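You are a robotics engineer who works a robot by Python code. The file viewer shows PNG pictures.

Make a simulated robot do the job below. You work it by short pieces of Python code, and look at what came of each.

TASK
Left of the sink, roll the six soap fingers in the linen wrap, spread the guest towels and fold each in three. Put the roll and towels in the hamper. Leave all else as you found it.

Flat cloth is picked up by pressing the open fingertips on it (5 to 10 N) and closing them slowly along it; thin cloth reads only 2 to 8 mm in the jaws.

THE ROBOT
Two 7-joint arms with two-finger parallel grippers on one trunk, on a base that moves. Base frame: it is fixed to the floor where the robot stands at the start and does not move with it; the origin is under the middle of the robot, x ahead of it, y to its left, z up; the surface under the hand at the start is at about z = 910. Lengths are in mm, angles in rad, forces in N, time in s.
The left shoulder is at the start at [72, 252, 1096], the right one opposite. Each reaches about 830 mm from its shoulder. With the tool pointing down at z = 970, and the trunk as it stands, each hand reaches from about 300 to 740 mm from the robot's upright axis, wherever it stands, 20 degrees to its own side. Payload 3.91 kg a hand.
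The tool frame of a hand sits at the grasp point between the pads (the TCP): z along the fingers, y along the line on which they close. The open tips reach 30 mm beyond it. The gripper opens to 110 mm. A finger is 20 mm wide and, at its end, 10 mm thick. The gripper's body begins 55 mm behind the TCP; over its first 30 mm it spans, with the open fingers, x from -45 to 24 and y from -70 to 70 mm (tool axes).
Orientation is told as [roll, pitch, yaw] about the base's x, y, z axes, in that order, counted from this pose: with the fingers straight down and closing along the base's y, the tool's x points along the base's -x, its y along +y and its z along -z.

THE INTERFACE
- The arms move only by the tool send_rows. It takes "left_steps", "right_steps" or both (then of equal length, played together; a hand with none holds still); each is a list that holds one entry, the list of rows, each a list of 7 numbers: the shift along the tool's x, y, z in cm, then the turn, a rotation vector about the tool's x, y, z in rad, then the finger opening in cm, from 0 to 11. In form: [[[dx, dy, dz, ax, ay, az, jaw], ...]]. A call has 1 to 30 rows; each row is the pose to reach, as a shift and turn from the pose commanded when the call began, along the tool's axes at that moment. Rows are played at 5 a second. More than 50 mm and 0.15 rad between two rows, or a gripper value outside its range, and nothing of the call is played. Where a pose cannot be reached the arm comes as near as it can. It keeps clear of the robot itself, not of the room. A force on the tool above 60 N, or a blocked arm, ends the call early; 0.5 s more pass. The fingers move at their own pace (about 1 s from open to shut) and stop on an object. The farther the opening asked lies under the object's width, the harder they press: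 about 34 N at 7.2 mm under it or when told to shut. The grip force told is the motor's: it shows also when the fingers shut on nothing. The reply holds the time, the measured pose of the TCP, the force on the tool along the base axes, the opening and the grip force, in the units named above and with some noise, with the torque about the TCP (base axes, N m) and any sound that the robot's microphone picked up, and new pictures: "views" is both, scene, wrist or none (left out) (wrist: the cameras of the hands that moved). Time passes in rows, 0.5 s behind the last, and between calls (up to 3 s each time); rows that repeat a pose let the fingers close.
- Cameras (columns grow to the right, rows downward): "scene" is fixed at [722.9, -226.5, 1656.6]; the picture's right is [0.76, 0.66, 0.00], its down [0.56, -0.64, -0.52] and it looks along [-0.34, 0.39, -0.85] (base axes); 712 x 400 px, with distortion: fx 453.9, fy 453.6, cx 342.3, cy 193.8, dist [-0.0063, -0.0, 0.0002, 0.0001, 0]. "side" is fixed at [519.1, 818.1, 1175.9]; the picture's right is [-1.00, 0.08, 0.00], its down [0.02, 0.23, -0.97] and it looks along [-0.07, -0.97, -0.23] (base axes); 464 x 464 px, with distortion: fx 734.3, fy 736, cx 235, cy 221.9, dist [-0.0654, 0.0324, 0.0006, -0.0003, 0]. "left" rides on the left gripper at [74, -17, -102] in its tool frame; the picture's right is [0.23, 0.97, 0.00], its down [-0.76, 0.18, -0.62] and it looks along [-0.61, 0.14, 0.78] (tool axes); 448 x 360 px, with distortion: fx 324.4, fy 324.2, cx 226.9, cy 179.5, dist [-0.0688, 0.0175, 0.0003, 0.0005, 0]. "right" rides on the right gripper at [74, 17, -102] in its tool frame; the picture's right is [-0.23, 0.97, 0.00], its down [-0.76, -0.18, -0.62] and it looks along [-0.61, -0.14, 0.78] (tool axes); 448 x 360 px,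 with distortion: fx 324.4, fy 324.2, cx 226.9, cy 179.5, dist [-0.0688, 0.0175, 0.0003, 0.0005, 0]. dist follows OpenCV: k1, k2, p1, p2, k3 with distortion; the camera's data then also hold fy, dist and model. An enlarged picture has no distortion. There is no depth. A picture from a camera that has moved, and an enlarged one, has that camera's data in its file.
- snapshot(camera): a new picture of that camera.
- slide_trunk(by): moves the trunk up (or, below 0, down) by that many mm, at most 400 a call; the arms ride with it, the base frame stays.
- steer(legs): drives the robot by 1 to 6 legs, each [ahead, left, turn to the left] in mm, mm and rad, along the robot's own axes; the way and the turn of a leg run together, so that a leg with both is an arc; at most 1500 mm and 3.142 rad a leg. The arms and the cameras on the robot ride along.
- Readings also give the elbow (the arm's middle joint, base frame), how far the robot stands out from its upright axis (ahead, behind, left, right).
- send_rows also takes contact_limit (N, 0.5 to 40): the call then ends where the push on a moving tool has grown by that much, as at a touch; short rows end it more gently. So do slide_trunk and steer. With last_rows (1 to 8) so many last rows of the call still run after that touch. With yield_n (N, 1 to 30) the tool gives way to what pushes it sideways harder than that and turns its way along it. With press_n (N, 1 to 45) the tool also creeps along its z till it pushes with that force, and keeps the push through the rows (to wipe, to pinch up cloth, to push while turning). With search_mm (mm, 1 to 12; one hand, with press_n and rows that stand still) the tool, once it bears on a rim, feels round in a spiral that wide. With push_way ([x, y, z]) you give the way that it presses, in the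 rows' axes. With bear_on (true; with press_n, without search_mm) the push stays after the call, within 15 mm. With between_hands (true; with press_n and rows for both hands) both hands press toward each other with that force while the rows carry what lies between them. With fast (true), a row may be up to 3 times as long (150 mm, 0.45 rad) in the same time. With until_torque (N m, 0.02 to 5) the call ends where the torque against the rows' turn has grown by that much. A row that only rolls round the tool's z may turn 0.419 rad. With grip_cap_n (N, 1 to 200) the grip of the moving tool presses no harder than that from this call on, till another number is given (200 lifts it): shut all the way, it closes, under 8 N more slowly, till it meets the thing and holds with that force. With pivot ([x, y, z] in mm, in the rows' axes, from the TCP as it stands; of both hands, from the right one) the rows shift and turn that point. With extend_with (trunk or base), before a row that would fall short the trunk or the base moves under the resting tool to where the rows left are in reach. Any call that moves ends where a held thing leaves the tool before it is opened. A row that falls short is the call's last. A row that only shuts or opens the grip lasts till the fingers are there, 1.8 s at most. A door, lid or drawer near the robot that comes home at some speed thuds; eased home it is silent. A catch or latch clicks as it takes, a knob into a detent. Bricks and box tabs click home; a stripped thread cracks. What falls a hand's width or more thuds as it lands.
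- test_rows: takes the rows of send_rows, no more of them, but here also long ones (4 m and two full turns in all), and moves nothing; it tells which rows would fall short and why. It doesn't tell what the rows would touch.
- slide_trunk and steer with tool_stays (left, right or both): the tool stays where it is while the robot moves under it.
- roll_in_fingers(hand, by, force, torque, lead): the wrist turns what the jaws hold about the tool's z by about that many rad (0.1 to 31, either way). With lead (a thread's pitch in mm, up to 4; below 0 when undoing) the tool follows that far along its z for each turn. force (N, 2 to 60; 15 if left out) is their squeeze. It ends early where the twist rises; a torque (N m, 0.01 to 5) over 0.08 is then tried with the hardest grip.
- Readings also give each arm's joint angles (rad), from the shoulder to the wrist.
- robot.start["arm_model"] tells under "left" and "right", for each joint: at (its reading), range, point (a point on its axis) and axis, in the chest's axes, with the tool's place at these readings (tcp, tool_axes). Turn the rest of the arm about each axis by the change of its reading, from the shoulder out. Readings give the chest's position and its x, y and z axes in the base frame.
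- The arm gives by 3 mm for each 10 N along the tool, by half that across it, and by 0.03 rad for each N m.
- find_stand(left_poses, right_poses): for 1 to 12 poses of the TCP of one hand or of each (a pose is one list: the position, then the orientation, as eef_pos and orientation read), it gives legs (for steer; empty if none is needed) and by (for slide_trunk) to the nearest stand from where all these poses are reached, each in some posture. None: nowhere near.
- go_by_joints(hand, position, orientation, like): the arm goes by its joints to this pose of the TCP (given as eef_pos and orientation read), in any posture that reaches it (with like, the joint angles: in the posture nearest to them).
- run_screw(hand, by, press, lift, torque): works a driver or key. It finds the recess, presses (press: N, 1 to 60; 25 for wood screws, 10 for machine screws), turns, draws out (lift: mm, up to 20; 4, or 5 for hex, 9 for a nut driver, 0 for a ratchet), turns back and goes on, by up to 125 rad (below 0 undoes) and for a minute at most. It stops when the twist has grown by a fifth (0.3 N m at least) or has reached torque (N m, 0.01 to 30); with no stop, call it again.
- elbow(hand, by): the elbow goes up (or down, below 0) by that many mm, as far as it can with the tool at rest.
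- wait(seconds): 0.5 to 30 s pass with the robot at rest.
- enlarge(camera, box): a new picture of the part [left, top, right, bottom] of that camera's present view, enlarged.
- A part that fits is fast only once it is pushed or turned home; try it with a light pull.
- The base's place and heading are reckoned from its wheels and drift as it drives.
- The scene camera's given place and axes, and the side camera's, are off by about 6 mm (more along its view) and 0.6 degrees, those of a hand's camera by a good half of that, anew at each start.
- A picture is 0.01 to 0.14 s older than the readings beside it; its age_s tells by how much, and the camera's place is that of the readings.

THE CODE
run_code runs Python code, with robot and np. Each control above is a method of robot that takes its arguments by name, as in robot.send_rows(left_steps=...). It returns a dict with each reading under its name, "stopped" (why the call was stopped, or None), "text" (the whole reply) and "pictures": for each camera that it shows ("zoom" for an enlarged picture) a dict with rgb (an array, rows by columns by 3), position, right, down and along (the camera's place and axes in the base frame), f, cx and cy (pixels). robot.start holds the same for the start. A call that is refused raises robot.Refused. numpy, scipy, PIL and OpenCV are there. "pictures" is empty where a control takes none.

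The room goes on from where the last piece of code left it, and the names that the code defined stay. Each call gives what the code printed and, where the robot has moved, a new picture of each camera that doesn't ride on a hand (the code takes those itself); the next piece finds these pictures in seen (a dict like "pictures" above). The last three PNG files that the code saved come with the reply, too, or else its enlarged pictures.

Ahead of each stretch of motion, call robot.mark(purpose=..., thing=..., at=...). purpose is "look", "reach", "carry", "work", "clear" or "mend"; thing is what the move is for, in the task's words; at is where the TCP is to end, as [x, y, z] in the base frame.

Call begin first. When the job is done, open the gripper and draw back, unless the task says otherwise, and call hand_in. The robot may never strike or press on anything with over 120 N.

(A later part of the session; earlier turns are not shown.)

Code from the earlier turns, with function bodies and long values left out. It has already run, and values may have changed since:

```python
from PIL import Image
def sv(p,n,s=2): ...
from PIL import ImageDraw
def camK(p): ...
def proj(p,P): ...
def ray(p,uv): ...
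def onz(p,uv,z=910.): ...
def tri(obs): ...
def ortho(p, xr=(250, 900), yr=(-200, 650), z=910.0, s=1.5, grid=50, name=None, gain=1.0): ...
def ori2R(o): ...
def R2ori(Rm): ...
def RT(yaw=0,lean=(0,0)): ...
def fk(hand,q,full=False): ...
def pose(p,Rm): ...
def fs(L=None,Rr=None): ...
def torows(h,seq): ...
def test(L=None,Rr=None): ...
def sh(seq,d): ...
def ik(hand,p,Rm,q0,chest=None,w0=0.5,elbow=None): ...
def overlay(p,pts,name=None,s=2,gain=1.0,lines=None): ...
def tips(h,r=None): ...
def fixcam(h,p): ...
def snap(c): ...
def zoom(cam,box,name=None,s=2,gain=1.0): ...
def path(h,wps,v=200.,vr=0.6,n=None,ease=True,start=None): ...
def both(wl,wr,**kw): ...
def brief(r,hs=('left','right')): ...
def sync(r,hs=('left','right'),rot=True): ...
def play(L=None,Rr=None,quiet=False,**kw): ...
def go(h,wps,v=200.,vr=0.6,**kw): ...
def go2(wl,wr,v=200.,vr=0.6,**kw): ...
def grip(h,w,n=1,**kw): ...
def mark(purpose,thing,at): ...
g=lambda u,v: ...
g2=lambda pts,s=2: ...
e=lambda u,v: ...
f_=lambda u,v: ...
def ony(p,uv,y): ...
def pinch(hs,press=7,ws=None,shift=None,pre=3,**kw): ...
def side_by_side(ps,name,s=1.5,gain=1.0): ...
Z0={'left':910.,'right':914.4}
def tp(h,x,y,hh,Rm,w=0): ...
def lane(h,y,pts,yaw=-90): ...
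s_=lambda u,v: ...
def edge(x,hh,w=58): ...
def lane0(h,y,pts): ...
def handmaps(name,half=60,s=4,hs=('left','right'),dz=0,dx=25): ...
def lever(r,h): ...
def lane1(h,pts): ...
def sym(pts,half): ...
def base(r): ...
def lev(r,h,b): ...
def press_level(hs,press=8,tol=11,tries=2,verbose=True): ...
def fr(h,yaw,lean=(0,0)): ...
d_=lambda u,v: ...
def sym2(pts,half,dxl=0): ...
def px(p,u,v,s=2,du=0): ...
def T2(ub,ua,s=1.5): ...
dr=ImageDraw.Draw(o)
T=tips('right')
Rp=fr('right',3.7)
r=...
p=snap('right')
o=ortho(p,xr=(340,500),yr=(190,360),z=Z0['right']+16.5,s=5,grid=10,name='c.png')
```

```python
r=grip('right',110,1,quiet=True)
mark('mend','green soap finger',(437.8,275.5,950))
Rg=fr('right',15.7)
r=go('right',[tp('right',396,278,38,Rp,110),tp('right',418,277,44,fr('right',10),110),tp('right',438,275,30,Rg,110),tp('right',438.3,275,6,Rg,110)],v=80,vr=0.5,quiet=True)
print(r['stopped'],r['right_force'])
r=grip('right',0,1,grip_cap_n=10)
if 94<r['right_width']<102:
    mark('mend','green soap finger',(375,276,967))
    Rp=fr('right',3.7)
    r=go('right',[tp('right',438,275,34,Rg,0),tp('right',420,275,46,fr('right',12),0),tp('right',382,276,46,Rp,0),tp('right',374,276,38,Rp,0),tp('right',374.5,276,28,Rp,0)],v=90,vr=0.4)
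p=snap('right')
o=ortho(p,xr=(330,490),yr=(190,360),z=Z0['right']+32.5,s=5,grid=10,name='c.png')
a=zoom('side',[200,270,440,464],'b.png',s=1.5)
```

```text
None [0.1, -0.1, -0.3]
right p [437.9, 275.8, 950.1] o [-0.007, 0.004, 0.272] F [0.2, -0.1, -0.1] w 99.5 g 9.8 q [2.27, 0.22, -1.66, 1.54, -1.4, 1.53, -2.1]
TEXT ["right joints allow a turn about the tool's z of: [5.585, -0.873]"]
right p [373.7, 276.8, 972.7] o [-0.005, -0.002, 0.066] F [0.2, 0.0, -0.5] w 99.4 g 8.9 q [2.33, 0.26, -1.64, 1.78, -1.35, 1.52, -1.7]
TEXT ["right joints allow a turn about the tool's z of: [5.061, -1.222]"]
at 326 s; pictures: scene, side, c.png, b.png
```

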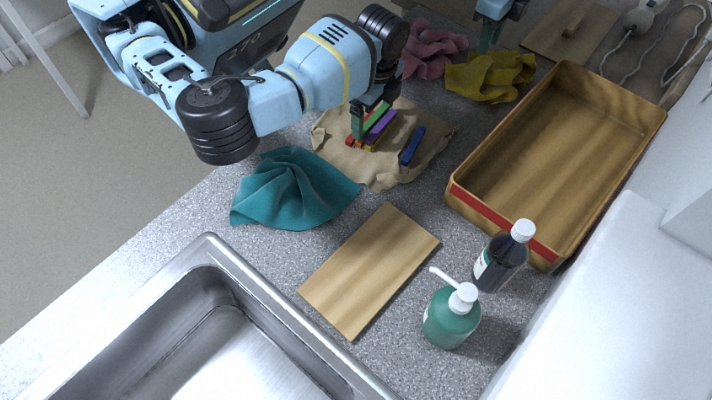

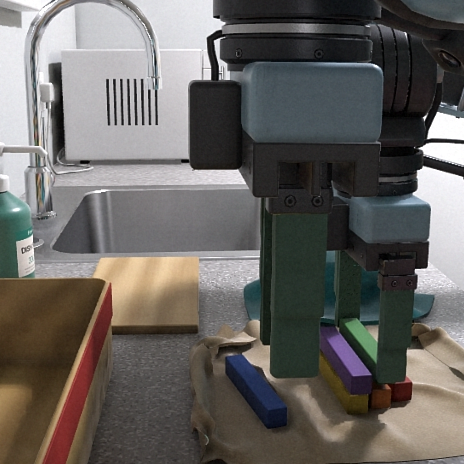

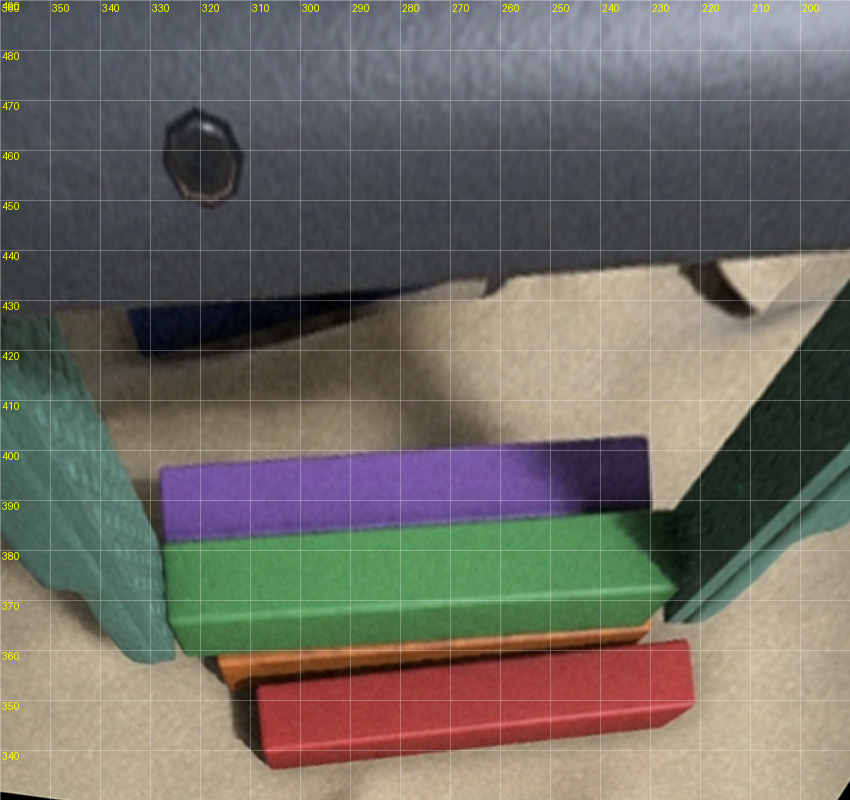

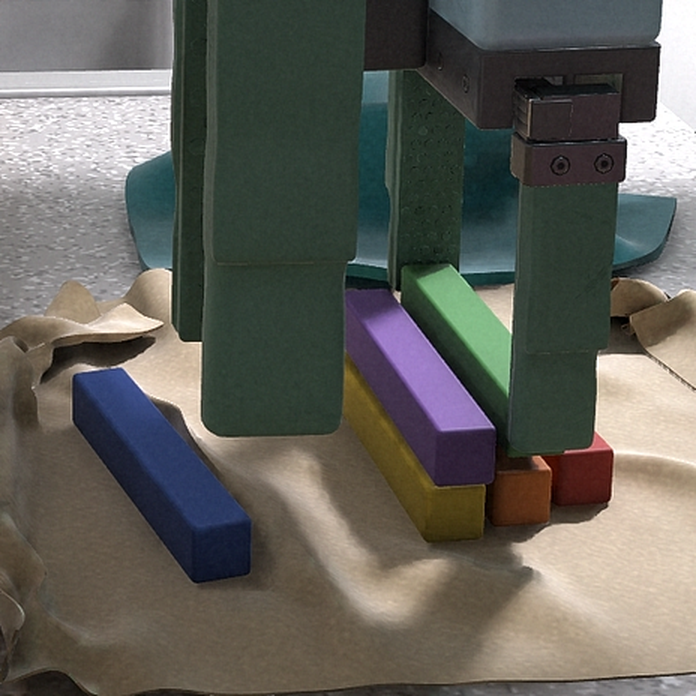

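```python
r=go('right',[tp('right',374.8,276,22.3,Rp,0)],v=40,quiet=True)
r=grip('right',110,1,quiet=True)
mark('mend','blue soap finger',(464,294,950))
Rg=fr('right',13.6)
r=go('right',[tp('right',375,276,40,Rp,110),tp('right',420,284,52,fr('right',9),110),tp('right',463,293,36,Rg,110),tp('right',464,293.5,7,Rg,110)],v=110,vr=0.5,quiet=True)
print(r['stopped'],r['right_force'])
r=grip('right',0,1,grip_cap_n=10)
p=snap('right'); overlay(p,None,'a.png',s=2,gain=1.2)
```

```text
None [0.0, 0.1, -0.4]
right p [463.4, 294.4, 950.7] o [-0.005, -0.002, 0.237] F [0.2, -0.1, -0.3] w 99.5 g 9.4 q [2.26, 0.13, -1.66, 1.38, -1.4, 1.54, -2.14]
TEXT ["right joints allow a turn about the tool's z of: [5.585, -0.873]"]
at 331 s; pictures: scene, side, a.png
```

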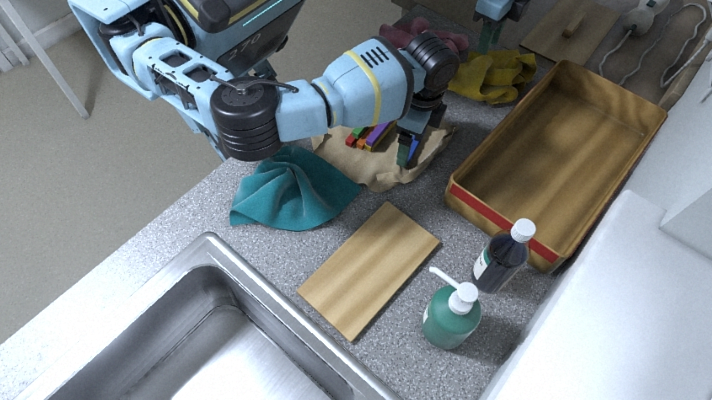

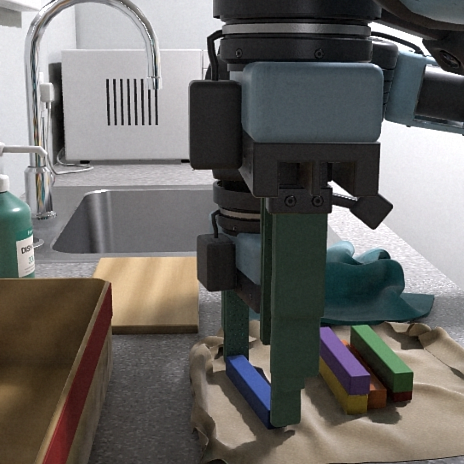

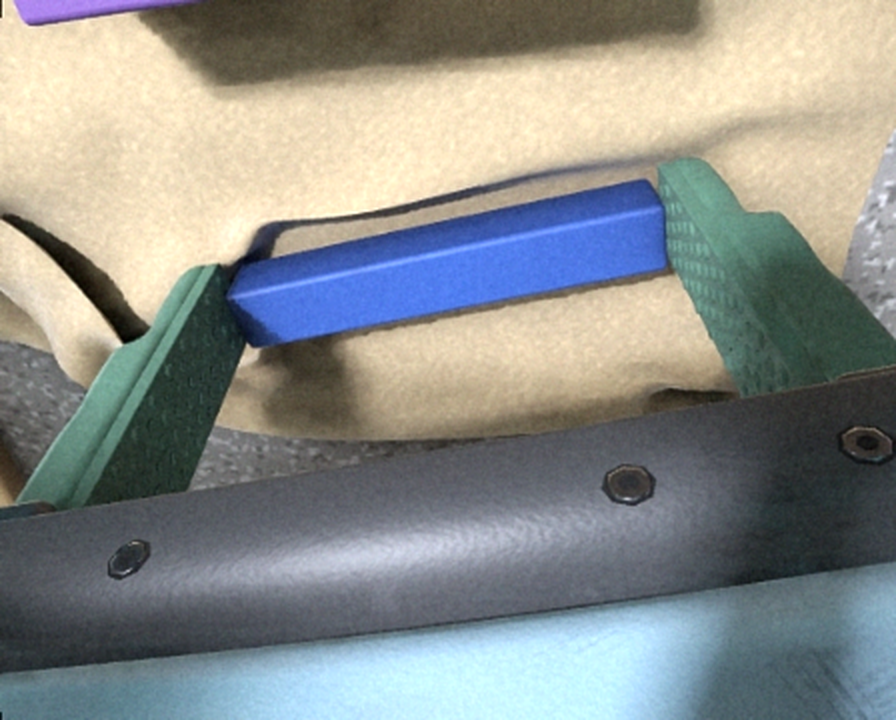

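```python
a=zoom('side',[280,300,440,440],'b.png',s=1.5,gain=1.2)
b=zoom('scene',[320,90,430,180],'a.png',s=1.5,gain=1.3)
```

```text
at 331 s; pictures: b.png, a.png
```

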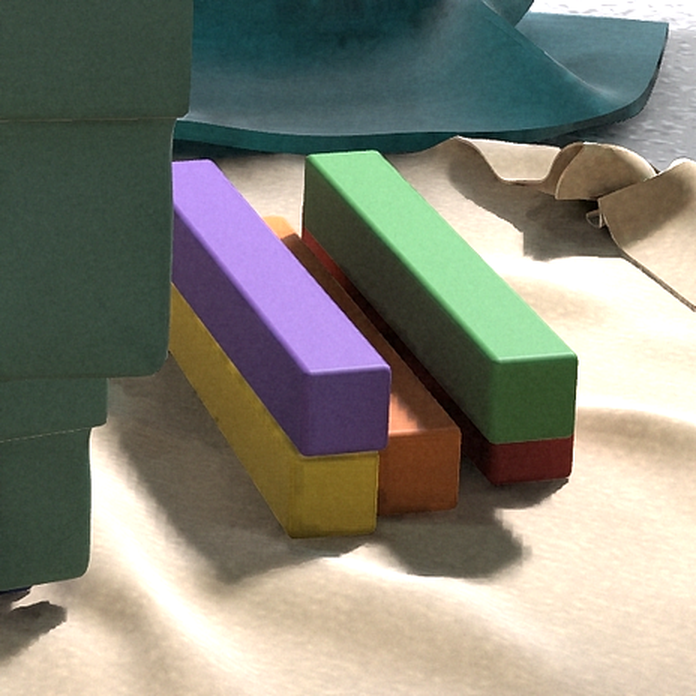

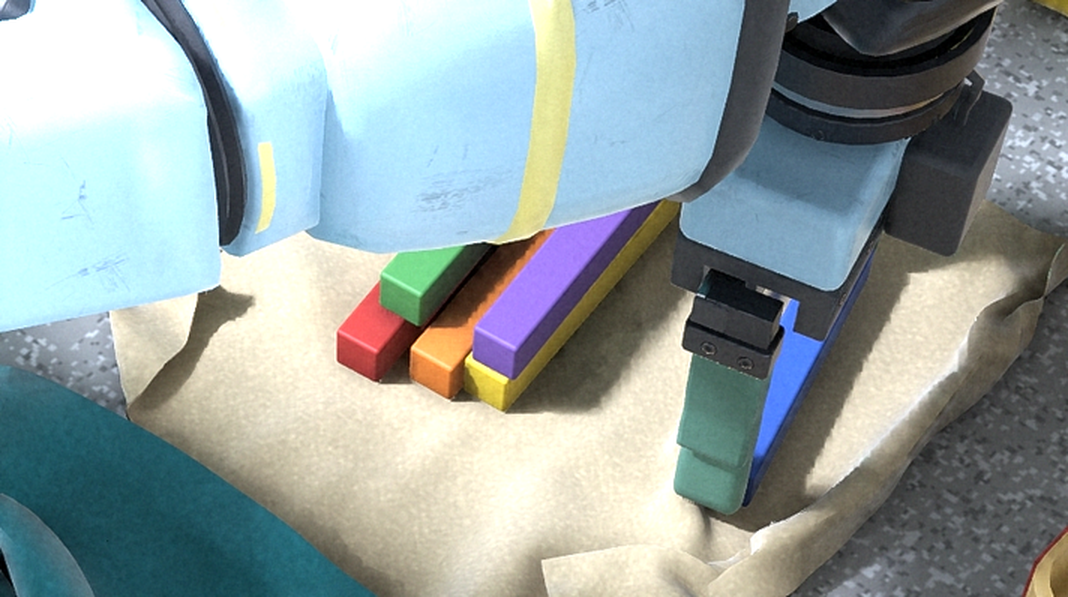

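```python
mark('mend','blue soap finger',(374,277,967))
r=go('right',[tp('right',463,293,34,Rg,0),tp('right',440,288,48,fr('right',11),0),tp('right',390,279,48,Rp,0),tp('right',374,277,43,Rp,0)],v=110,vr=0.4)
p=snap('right')
o=ortho(p,xr=(320,430),yr=(190,360),z=Z0['right']+32.5,s=5,grid=10,name='c.png')
a=zoom('side',[280,300,440,440],'b.png',s=1.5,gain=1.2)
b=zoom('scene',[320,90,430,180],'a.png',s=1.5,gain=1.3)
```

```text
right p [372.8, 277.7, 987.1] o [-0.007, -0.005, 0.068] F [0.5, -0.1, -0.7] w 99.4 g 9.0 q [2.36, 0.26, -1.62, 1.78, -1.32, 1.54, -1.7]
TEXT ["right joints allow a turn about the tool's z of: [5.061, -1.222]"]
at 333 s; pictures: scene, side, c.png, b.png, a.png
```

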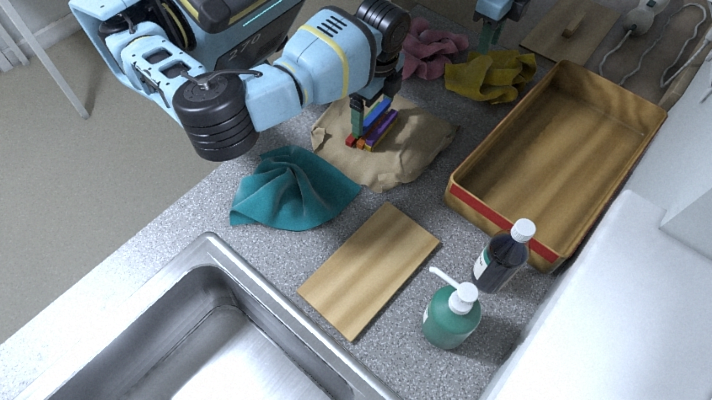

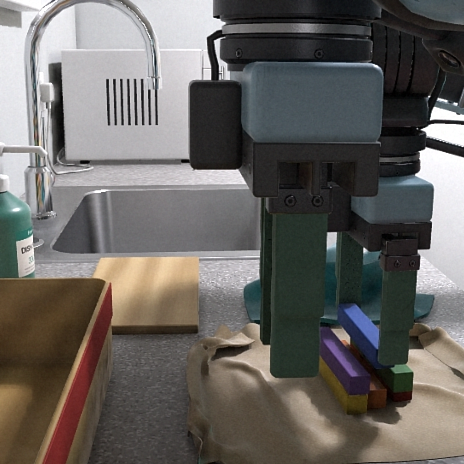

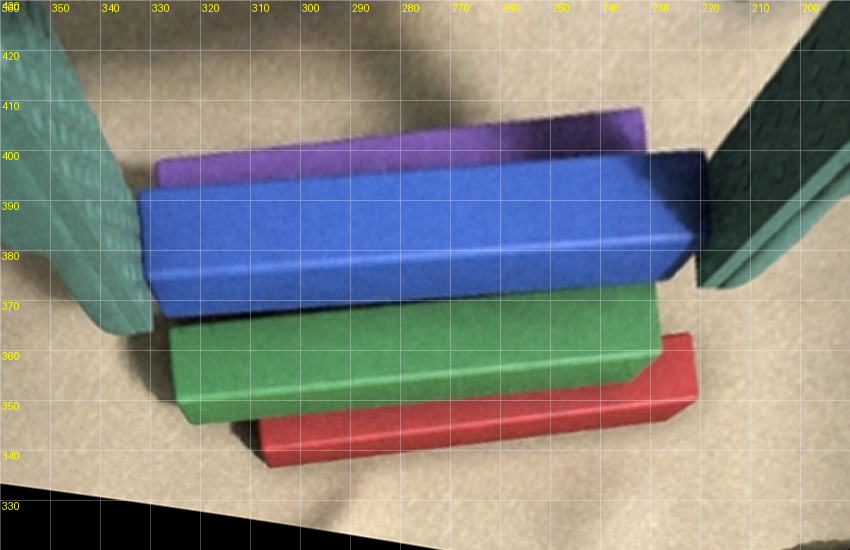

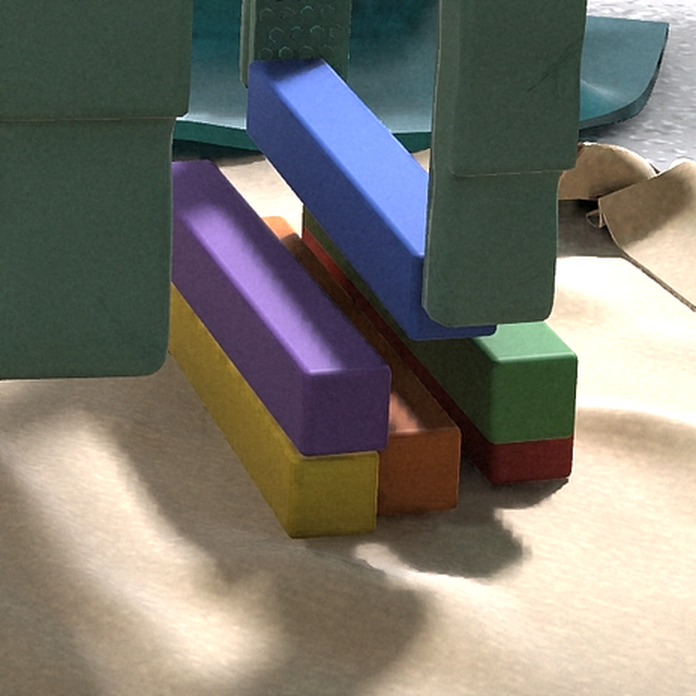

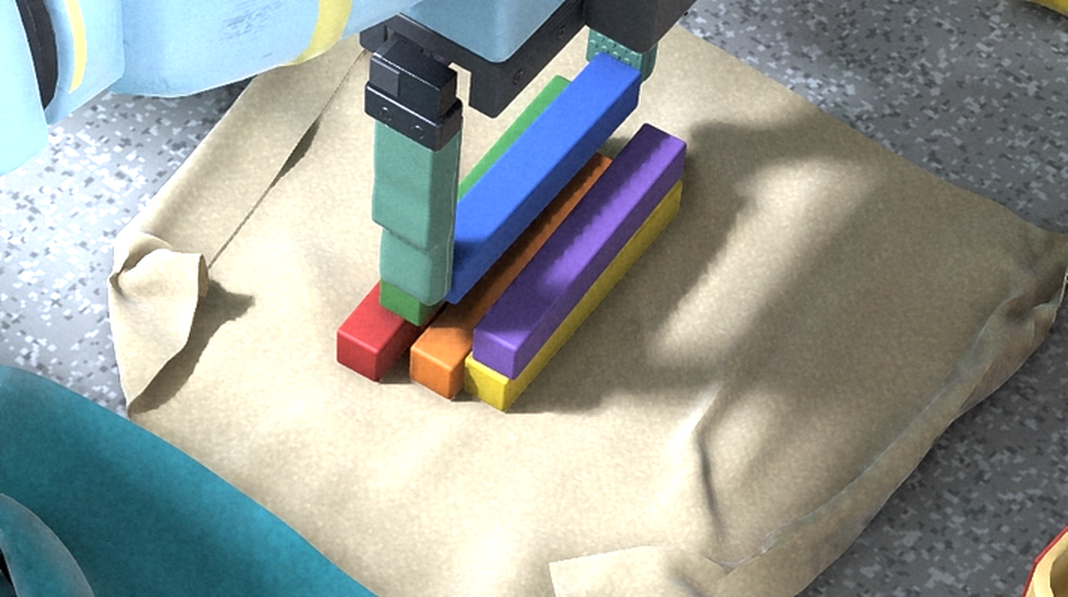

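```python
Rp=fr('right',5.3)
r=go('right',[tp('right',377.8,278,40,Rp,0),tp('right',377.8,278,23.3,Rp,0)],v=30,contact_limit=3)
a=zoom('side',[280,300,440,440],'b.png',s=1.5,gain=1.2)
b=zoom('scene',[320,90,430,180],'a.png',s=1.5,gain=1.3)
```

```text
right p [377.7, 278.8, 982.3] o [-0.01, 0.0, 0.091] F [0.2, 0.1, -0.6] w 99.4 g 9.2 q [2.35, 0.25, -1.62, 1.75, -1.33, 1.55, -1.74]
STOPPED stopped in row 4 (right hand): the force on the tool changed by as much as was asked; the commanded pose now lies on the row's line, as far along as the tool got
TEXT ["right joints allow a turn about the tool's z of: [5.061, -1.222]", "stopped in row 4 (right hand): the force on the tool changed by as much as was asked; the commanded pose now lies on the row's line, as far along as the tool got"]
at 334 s; pictures: scene, side, b.png, a.png
```

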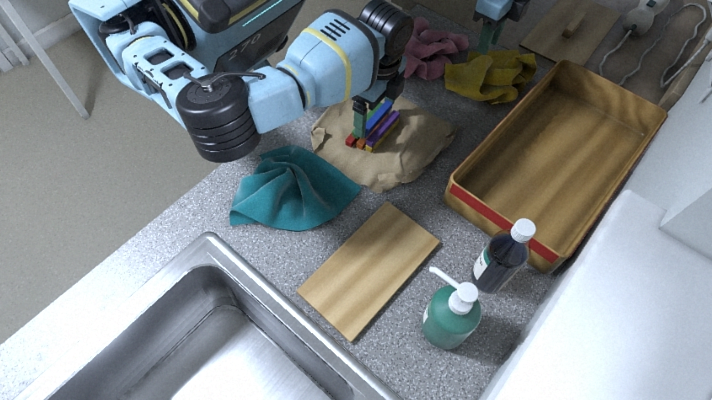

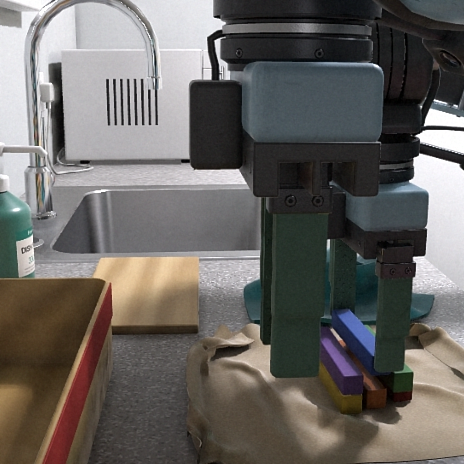

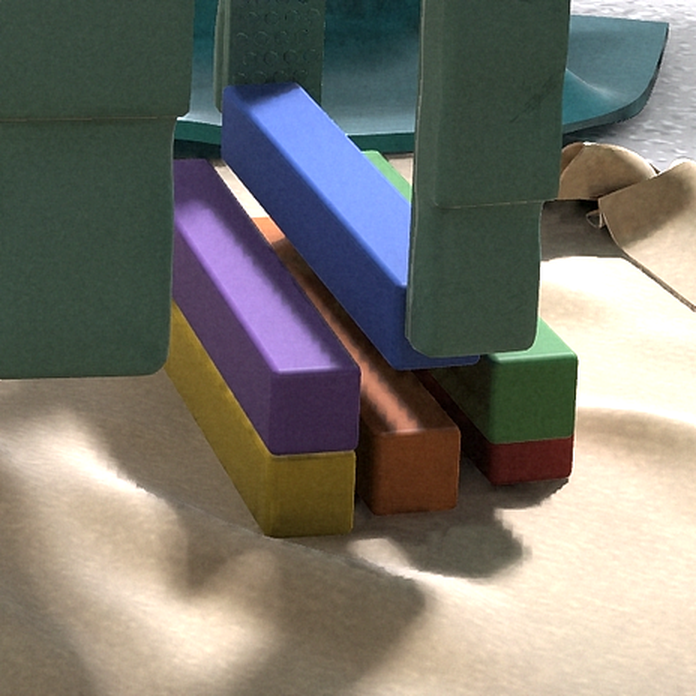

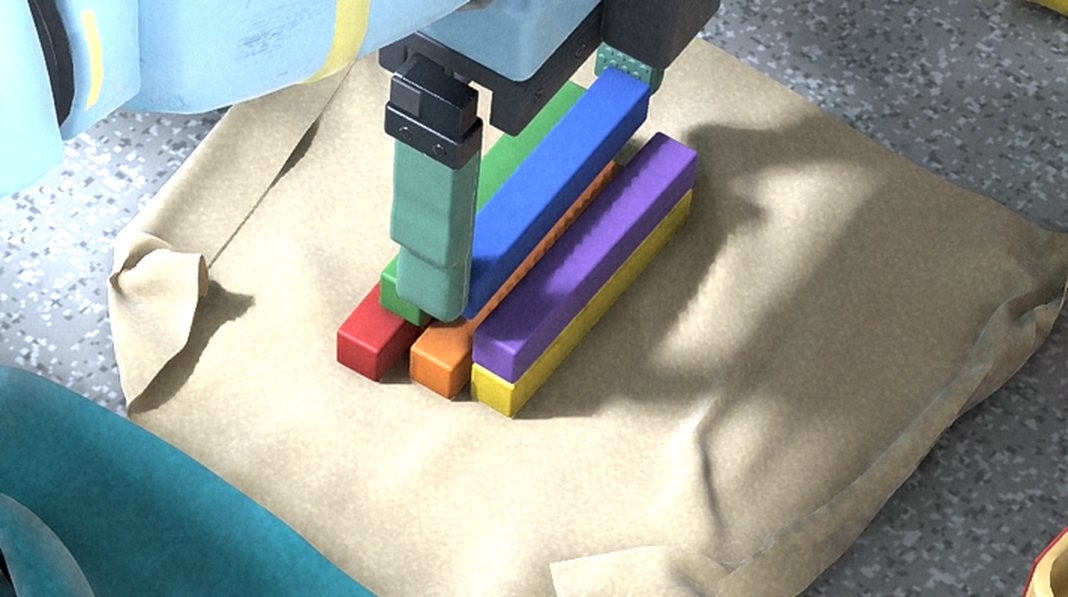

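```python
r=go('right',[tp('right',379,278.5,32,Rp,0),tp('right',379,278.5,23.3,Rp,0)],v=25,contact_limit=4)
a=zoom('side',[280,300,440,440],'b.png',s=1.5,gain=1.2)
p=snap('right')
o=ortho(p,xr=(320,430),yr=(190,360),z=Z0['right']+32.5,s=5,grid=10,name='c.png')
```

```text
right p [378.9, 278.3, 968.1] o [-0.01, 0.0, 0.091] F [0.5, 0.1, -0.5] w 99.4 g 9.0 q [2.33, 0.25, -1.64, 1.76, -1.36, 1.53, -1.74]
TEXT ["right joints allow a turn about the tool's z of: [5.061, -1.222]"]
at 335 s; pictures: scene, side, b.png, c.png
```

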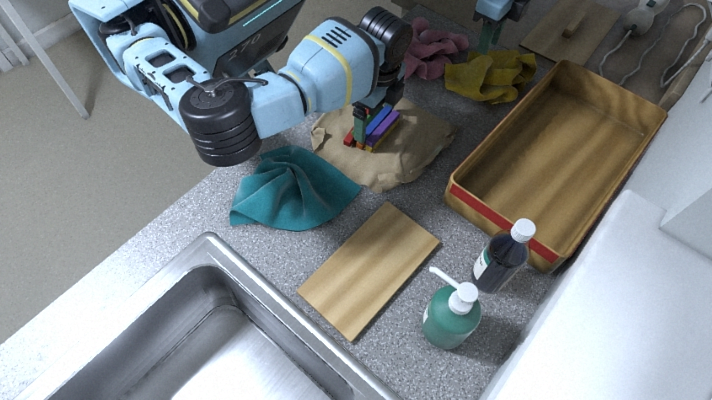

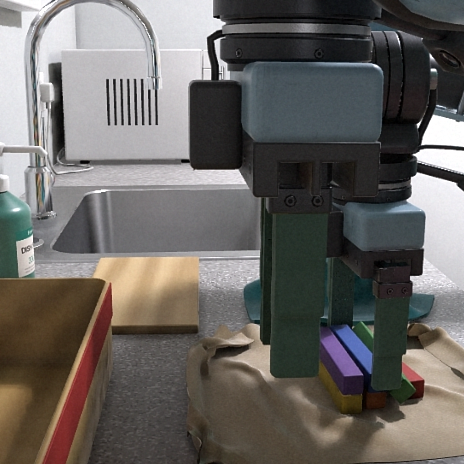

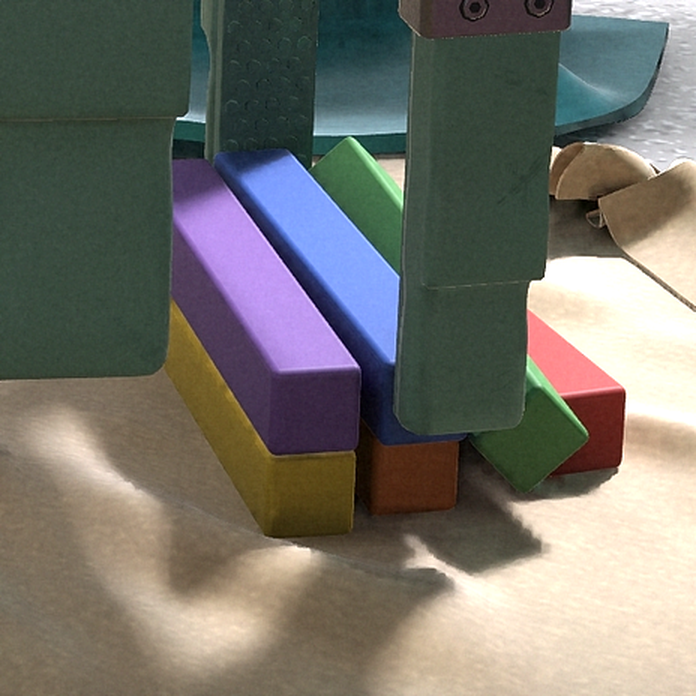

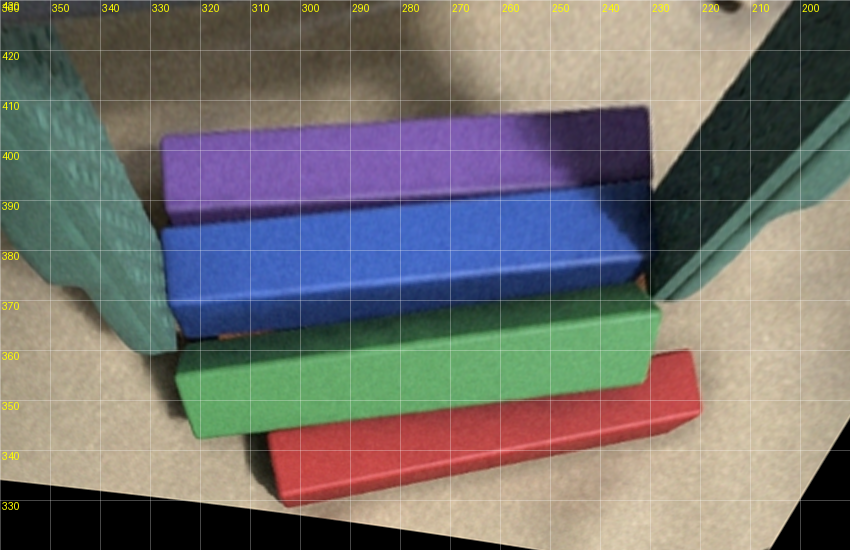

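```python
r=grip('right',110,1,quiet=True)
mark('mend','six soap fingers',(372,273,990))
Rq=fr('right',-85)
r=go('right',[tp('right',379,278.5,42,Rp,110),tp('right',376,276,50,fr('right',-30),105),tp('right',372,273,42,Rq,95)],v=100,vr=0.68)
a=zoom('side',[280,300,440,440],'b.png',s=1.5,gain=1.2)
p=snap('right')
o1=ortho(p,xr=(310,440),yr=(190,350),z=Z0['right']+32.5,s=5,grid=10)
o2=ortho(p,xr=(310,440),yr=(190,350),z=Z0['right']+16.5,s=5,grid=10)
W=Image.new('RGB',(o1.width*2,o1.height)); W.paste(o1,(0,0)); W.paste(o2,(o1.width,0)); W.save('c.png')
```

```text
right p [371.7, 272.9, 986.5] o [0.0, -0.005, -1.487] F [0.3, 0.1, -0.4] w 95.0 g 0.1 q [2.48, 0.26, -1.74, 1.79, -1.23, 1.44, -0.18]
TEXT ["right joints allow a turn about the tool's z of: [3.491, -2.793]"]
at 339 s; pictures: scene, side, b.png, c.png
```

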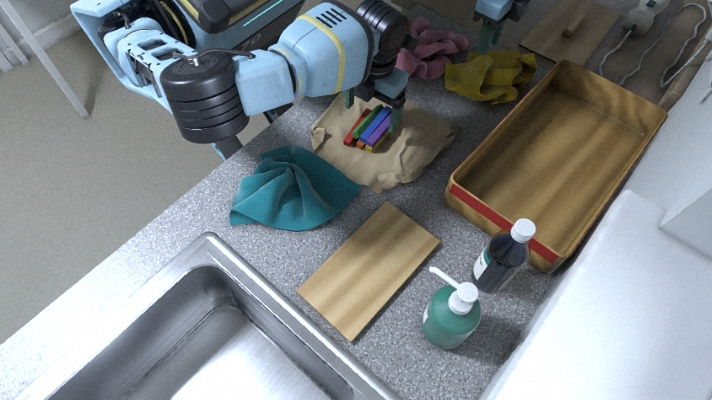

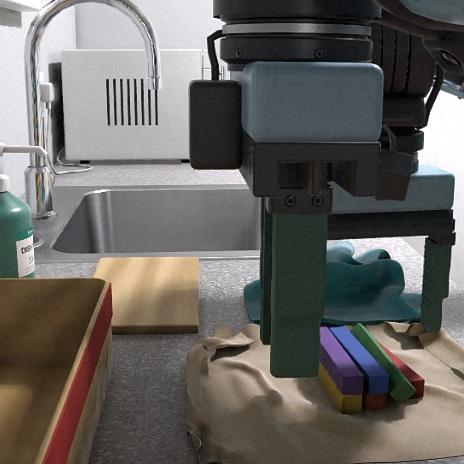

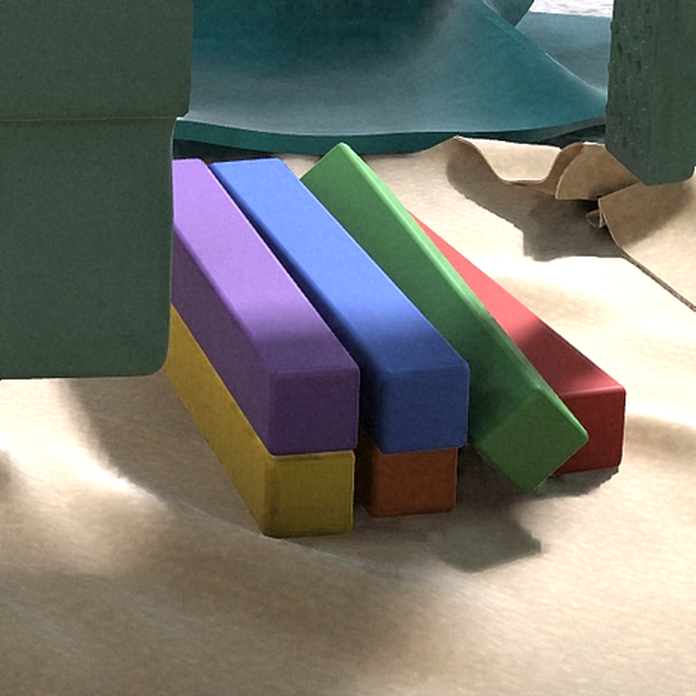

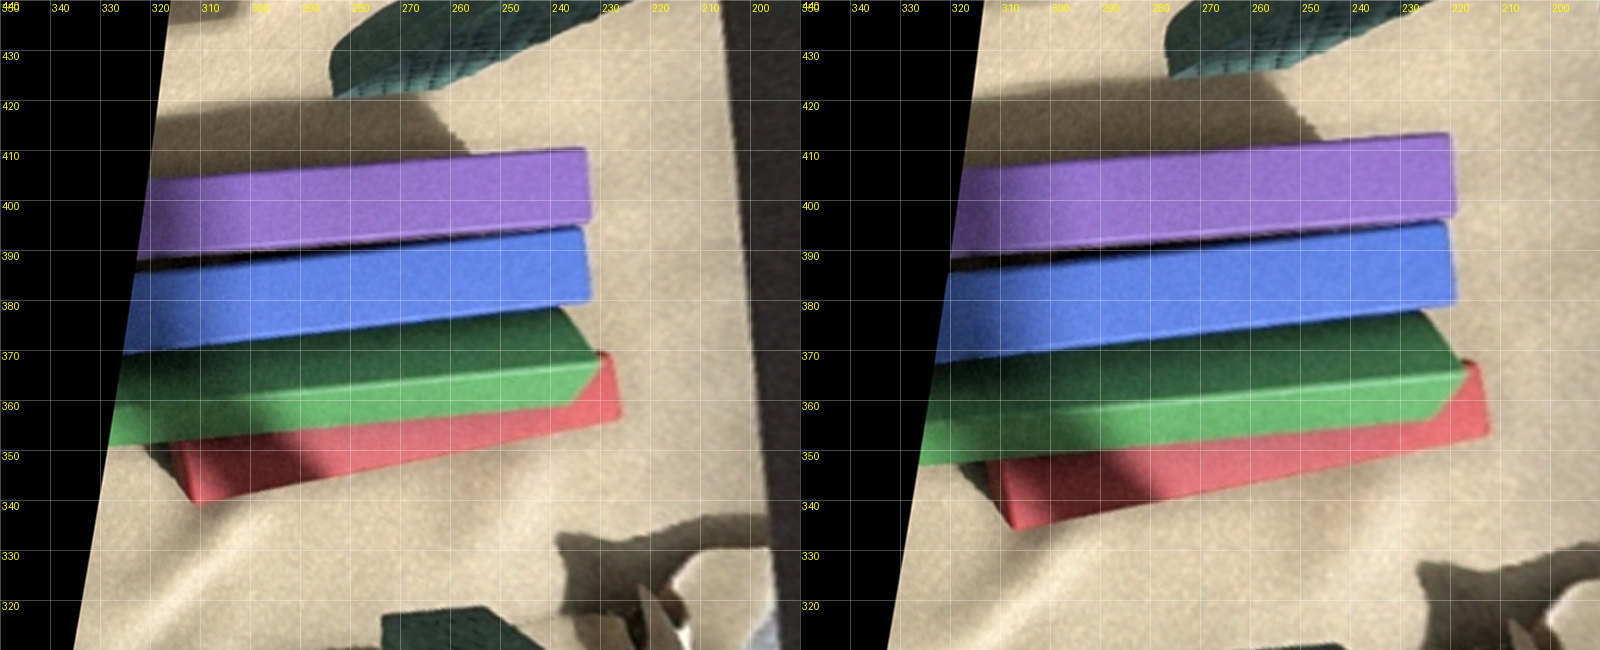

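```python
mark('mend','six soap fingers',(385,274,948))
r=go('right',[tp('right',373.5,274,25,Rq,82),tp('right',373.5,274,3.5,Rq,82)],v=70,quiet=True)
print(r['stopped'],r['right_force'],r['right_width'])
if not r['stopped']:
    S=[tp('right',410-w/2 if w>48 else 386,274+ (82-max(w,48))/2*0.087,3.5,Rq,w) for w in (73,68,63,58,53,48,40,40)]
    r=play(Rr=S,grip_cap_n=14)
a=zoom('side',[280,300,440,440],'b.png',s=1.5,gain=1.2)
p=snap('right'); overlay(p,None,'a.png',s=2,gain=1.1)
```

```text
None [0.3, 0.0, -0.4] 83.2
right p [386.0, 275.3, 947.9] o [-0.002, -0.007, -1.48] F [0.0, 0.0, -0.3] w 62.9 g 12.6 q [2.41, 0.24, -1.8, 1.75, -1.29, 1.38, -0.21]
TEXT ["right joints allow a turn about the tool's z of: [3.665, -2.793]"]
at 350 s; pictures: scene, side, b.png, a.png
```

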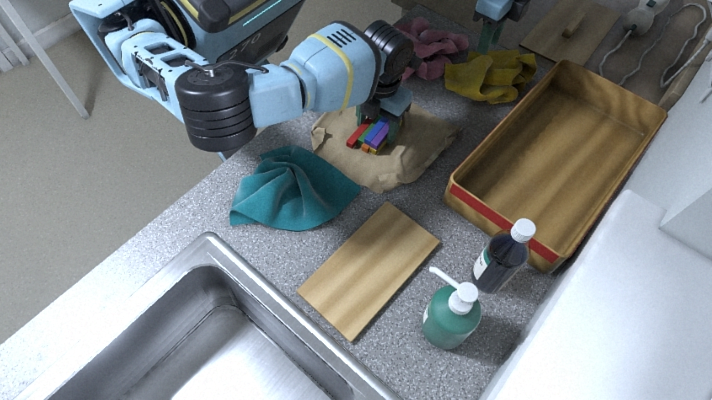

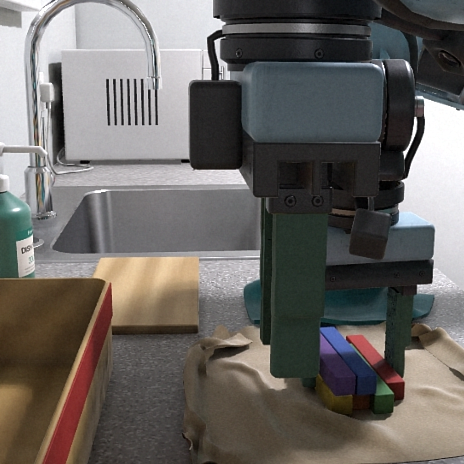

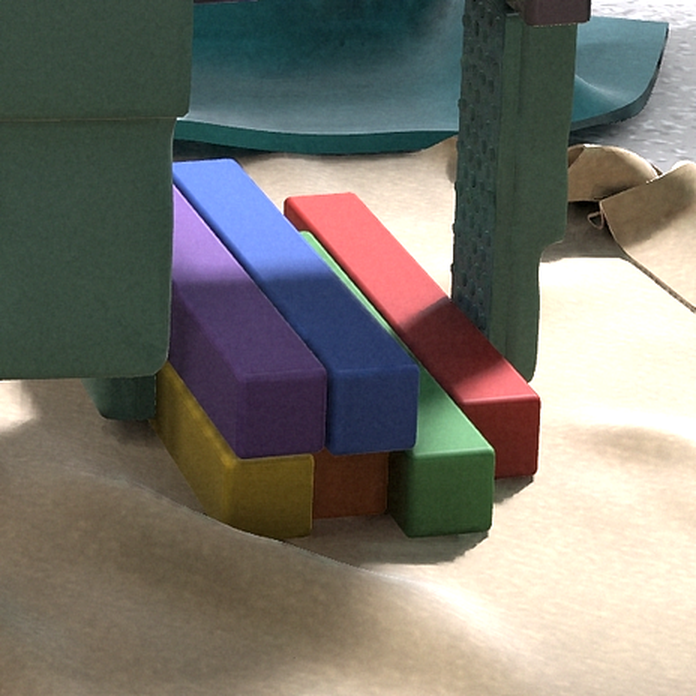

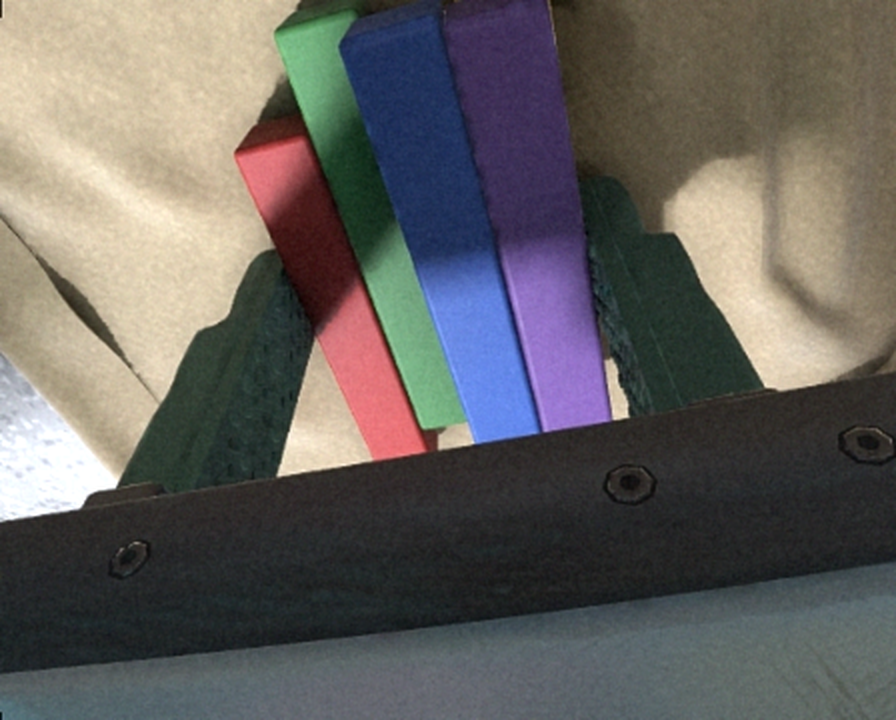

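```python
r=grip('right',74,1,quiet=True)
mark('mend','red soap finger',(361,262,985))
Rp=fr('right',5)
r=go('right',[tp('right',386,275,42,Rq,78),tp('right',374,269,50,fr('right',-45),100),tp('right',360.5,262,40,Rp,110)],v=110,vr=0.68)
p=snap('right')
o1=ortho(p,xr=(310,440),yr=(190,350),z=Z0['right']+32.5,s=5,grid=10)
o2=ortho(p,xr=(310,440),yr=(190,350),z=Z0['right']+16.5,s=5,grid=10)
dr=ImageDraw.Draw(o2); T=tips('right')
for k in (0,1): dr.line([((350-T[i,1])*5,(440-T[i,0])*5) for i in (k,k+2)],fill=(255,0,0),width=2)
W=Image.new('RGB',(o1.width*2,o1.height)); W.paste(o1,(0,0)); W.paste(o2,(o1.width,0)); W.save('c.png')
b=zoom('scene',[300,70,470,200],'a.png',s=1.5,gain=1.2)
```

```text
right p [360.1, 262.1, 985.1] o [-0.011, 0.002, 0.087] F [0.4, 0.4, -0.3] w 109.7 g 0.1 q [2.36, 0.3, -1.62, 1.85, -1.32, 1.55, -1.7]
TEXT ["right joints allow a turn about the tool's z of: [5.061, -1.222]"]
at 356 s; pictures: scene, side, c.png, a.png
```

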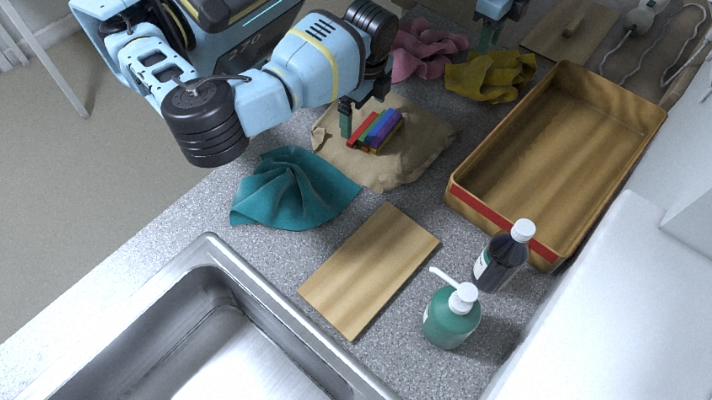

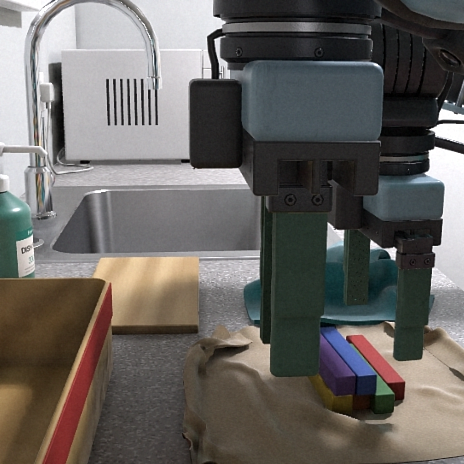

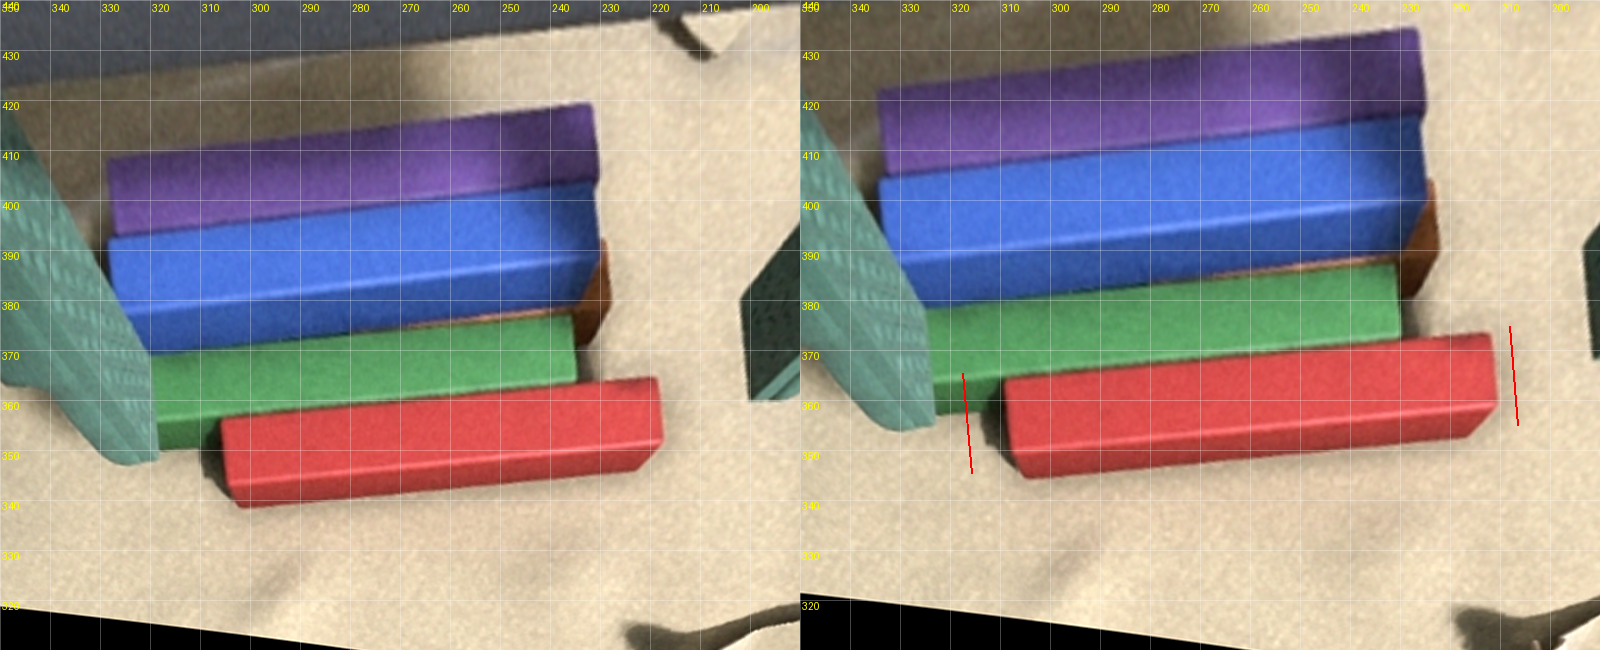

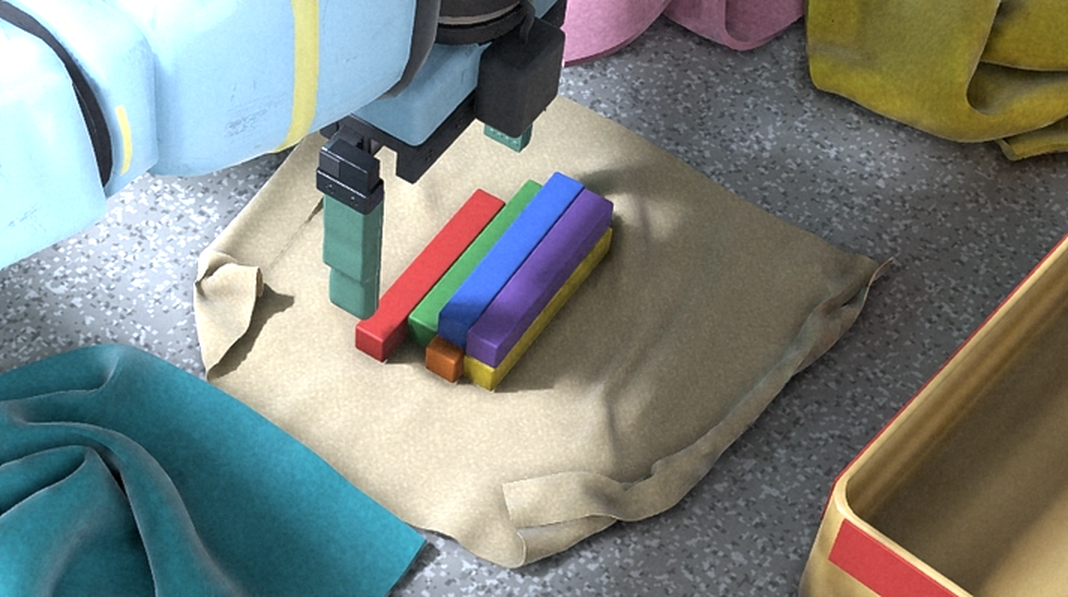

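```python
Rp=fr('right',5.5)
mark('mend','red soap finger',(357,260,950))
r=go('right',[tp('right',357.3,259.6,24,Rp,110),tp('right',357.3,259.6,6,Rp,110)],v=60,quiet=True)
print(r['stopped'],r['right_force'],r['right_eef_pos'])
r=grip('right',0,1,grip_cap_n=10)
if 94<r['right_width']<102:
    mark('mend','red soap finger',(368,278,967))
    Rp=fr('right',6.2)
    r=go('right',[tp('right',355,260,16,fr('right',5.6),0),tp('right',354,264,27,Rp,0),tp('right',361,277,27,Rp,0),tp('right',366,278,25,Rp,0)],v=50)
p=snap('right')
o1=ortho(p,xr=(310,440),yr=(190,350),z=Z0['right']+33.5,s=5,grid=10,name='c.png')
a=zoom('side',[280,300,440,440],'b.png',s=1.5,gain=1.2)
```

```text
None [0.4, 0.2, -0.3] [357.0, 259.5, 950.2]
right p [357.1, 259.5, 950.0] o [-0.012, 0.002, 0.096] F [0.5, 0.1, -0.2] w 99.5 g 6.2 q [2.31, 0.31, -1.66, 1.89, -1.39, 1.5, -1.68]
TEXT ["right joints allow a turn about the tool's z of: [5.061, -1.222]"]
right p [365.7, 278.5, 969.9] o [-0.007, -0.002, 0.106] F [0.6, 0.1, -0.4] w 99.5 g 6.7 q [2.33, 0.26, -1.62, 1.81, -1.36, 1.53, -1.71]
TEXT ["right joints allow a turn about the tool's z of: [5.061, -1.222]"]
at 360 s; pictures: scene, side, c.png, b.png
```

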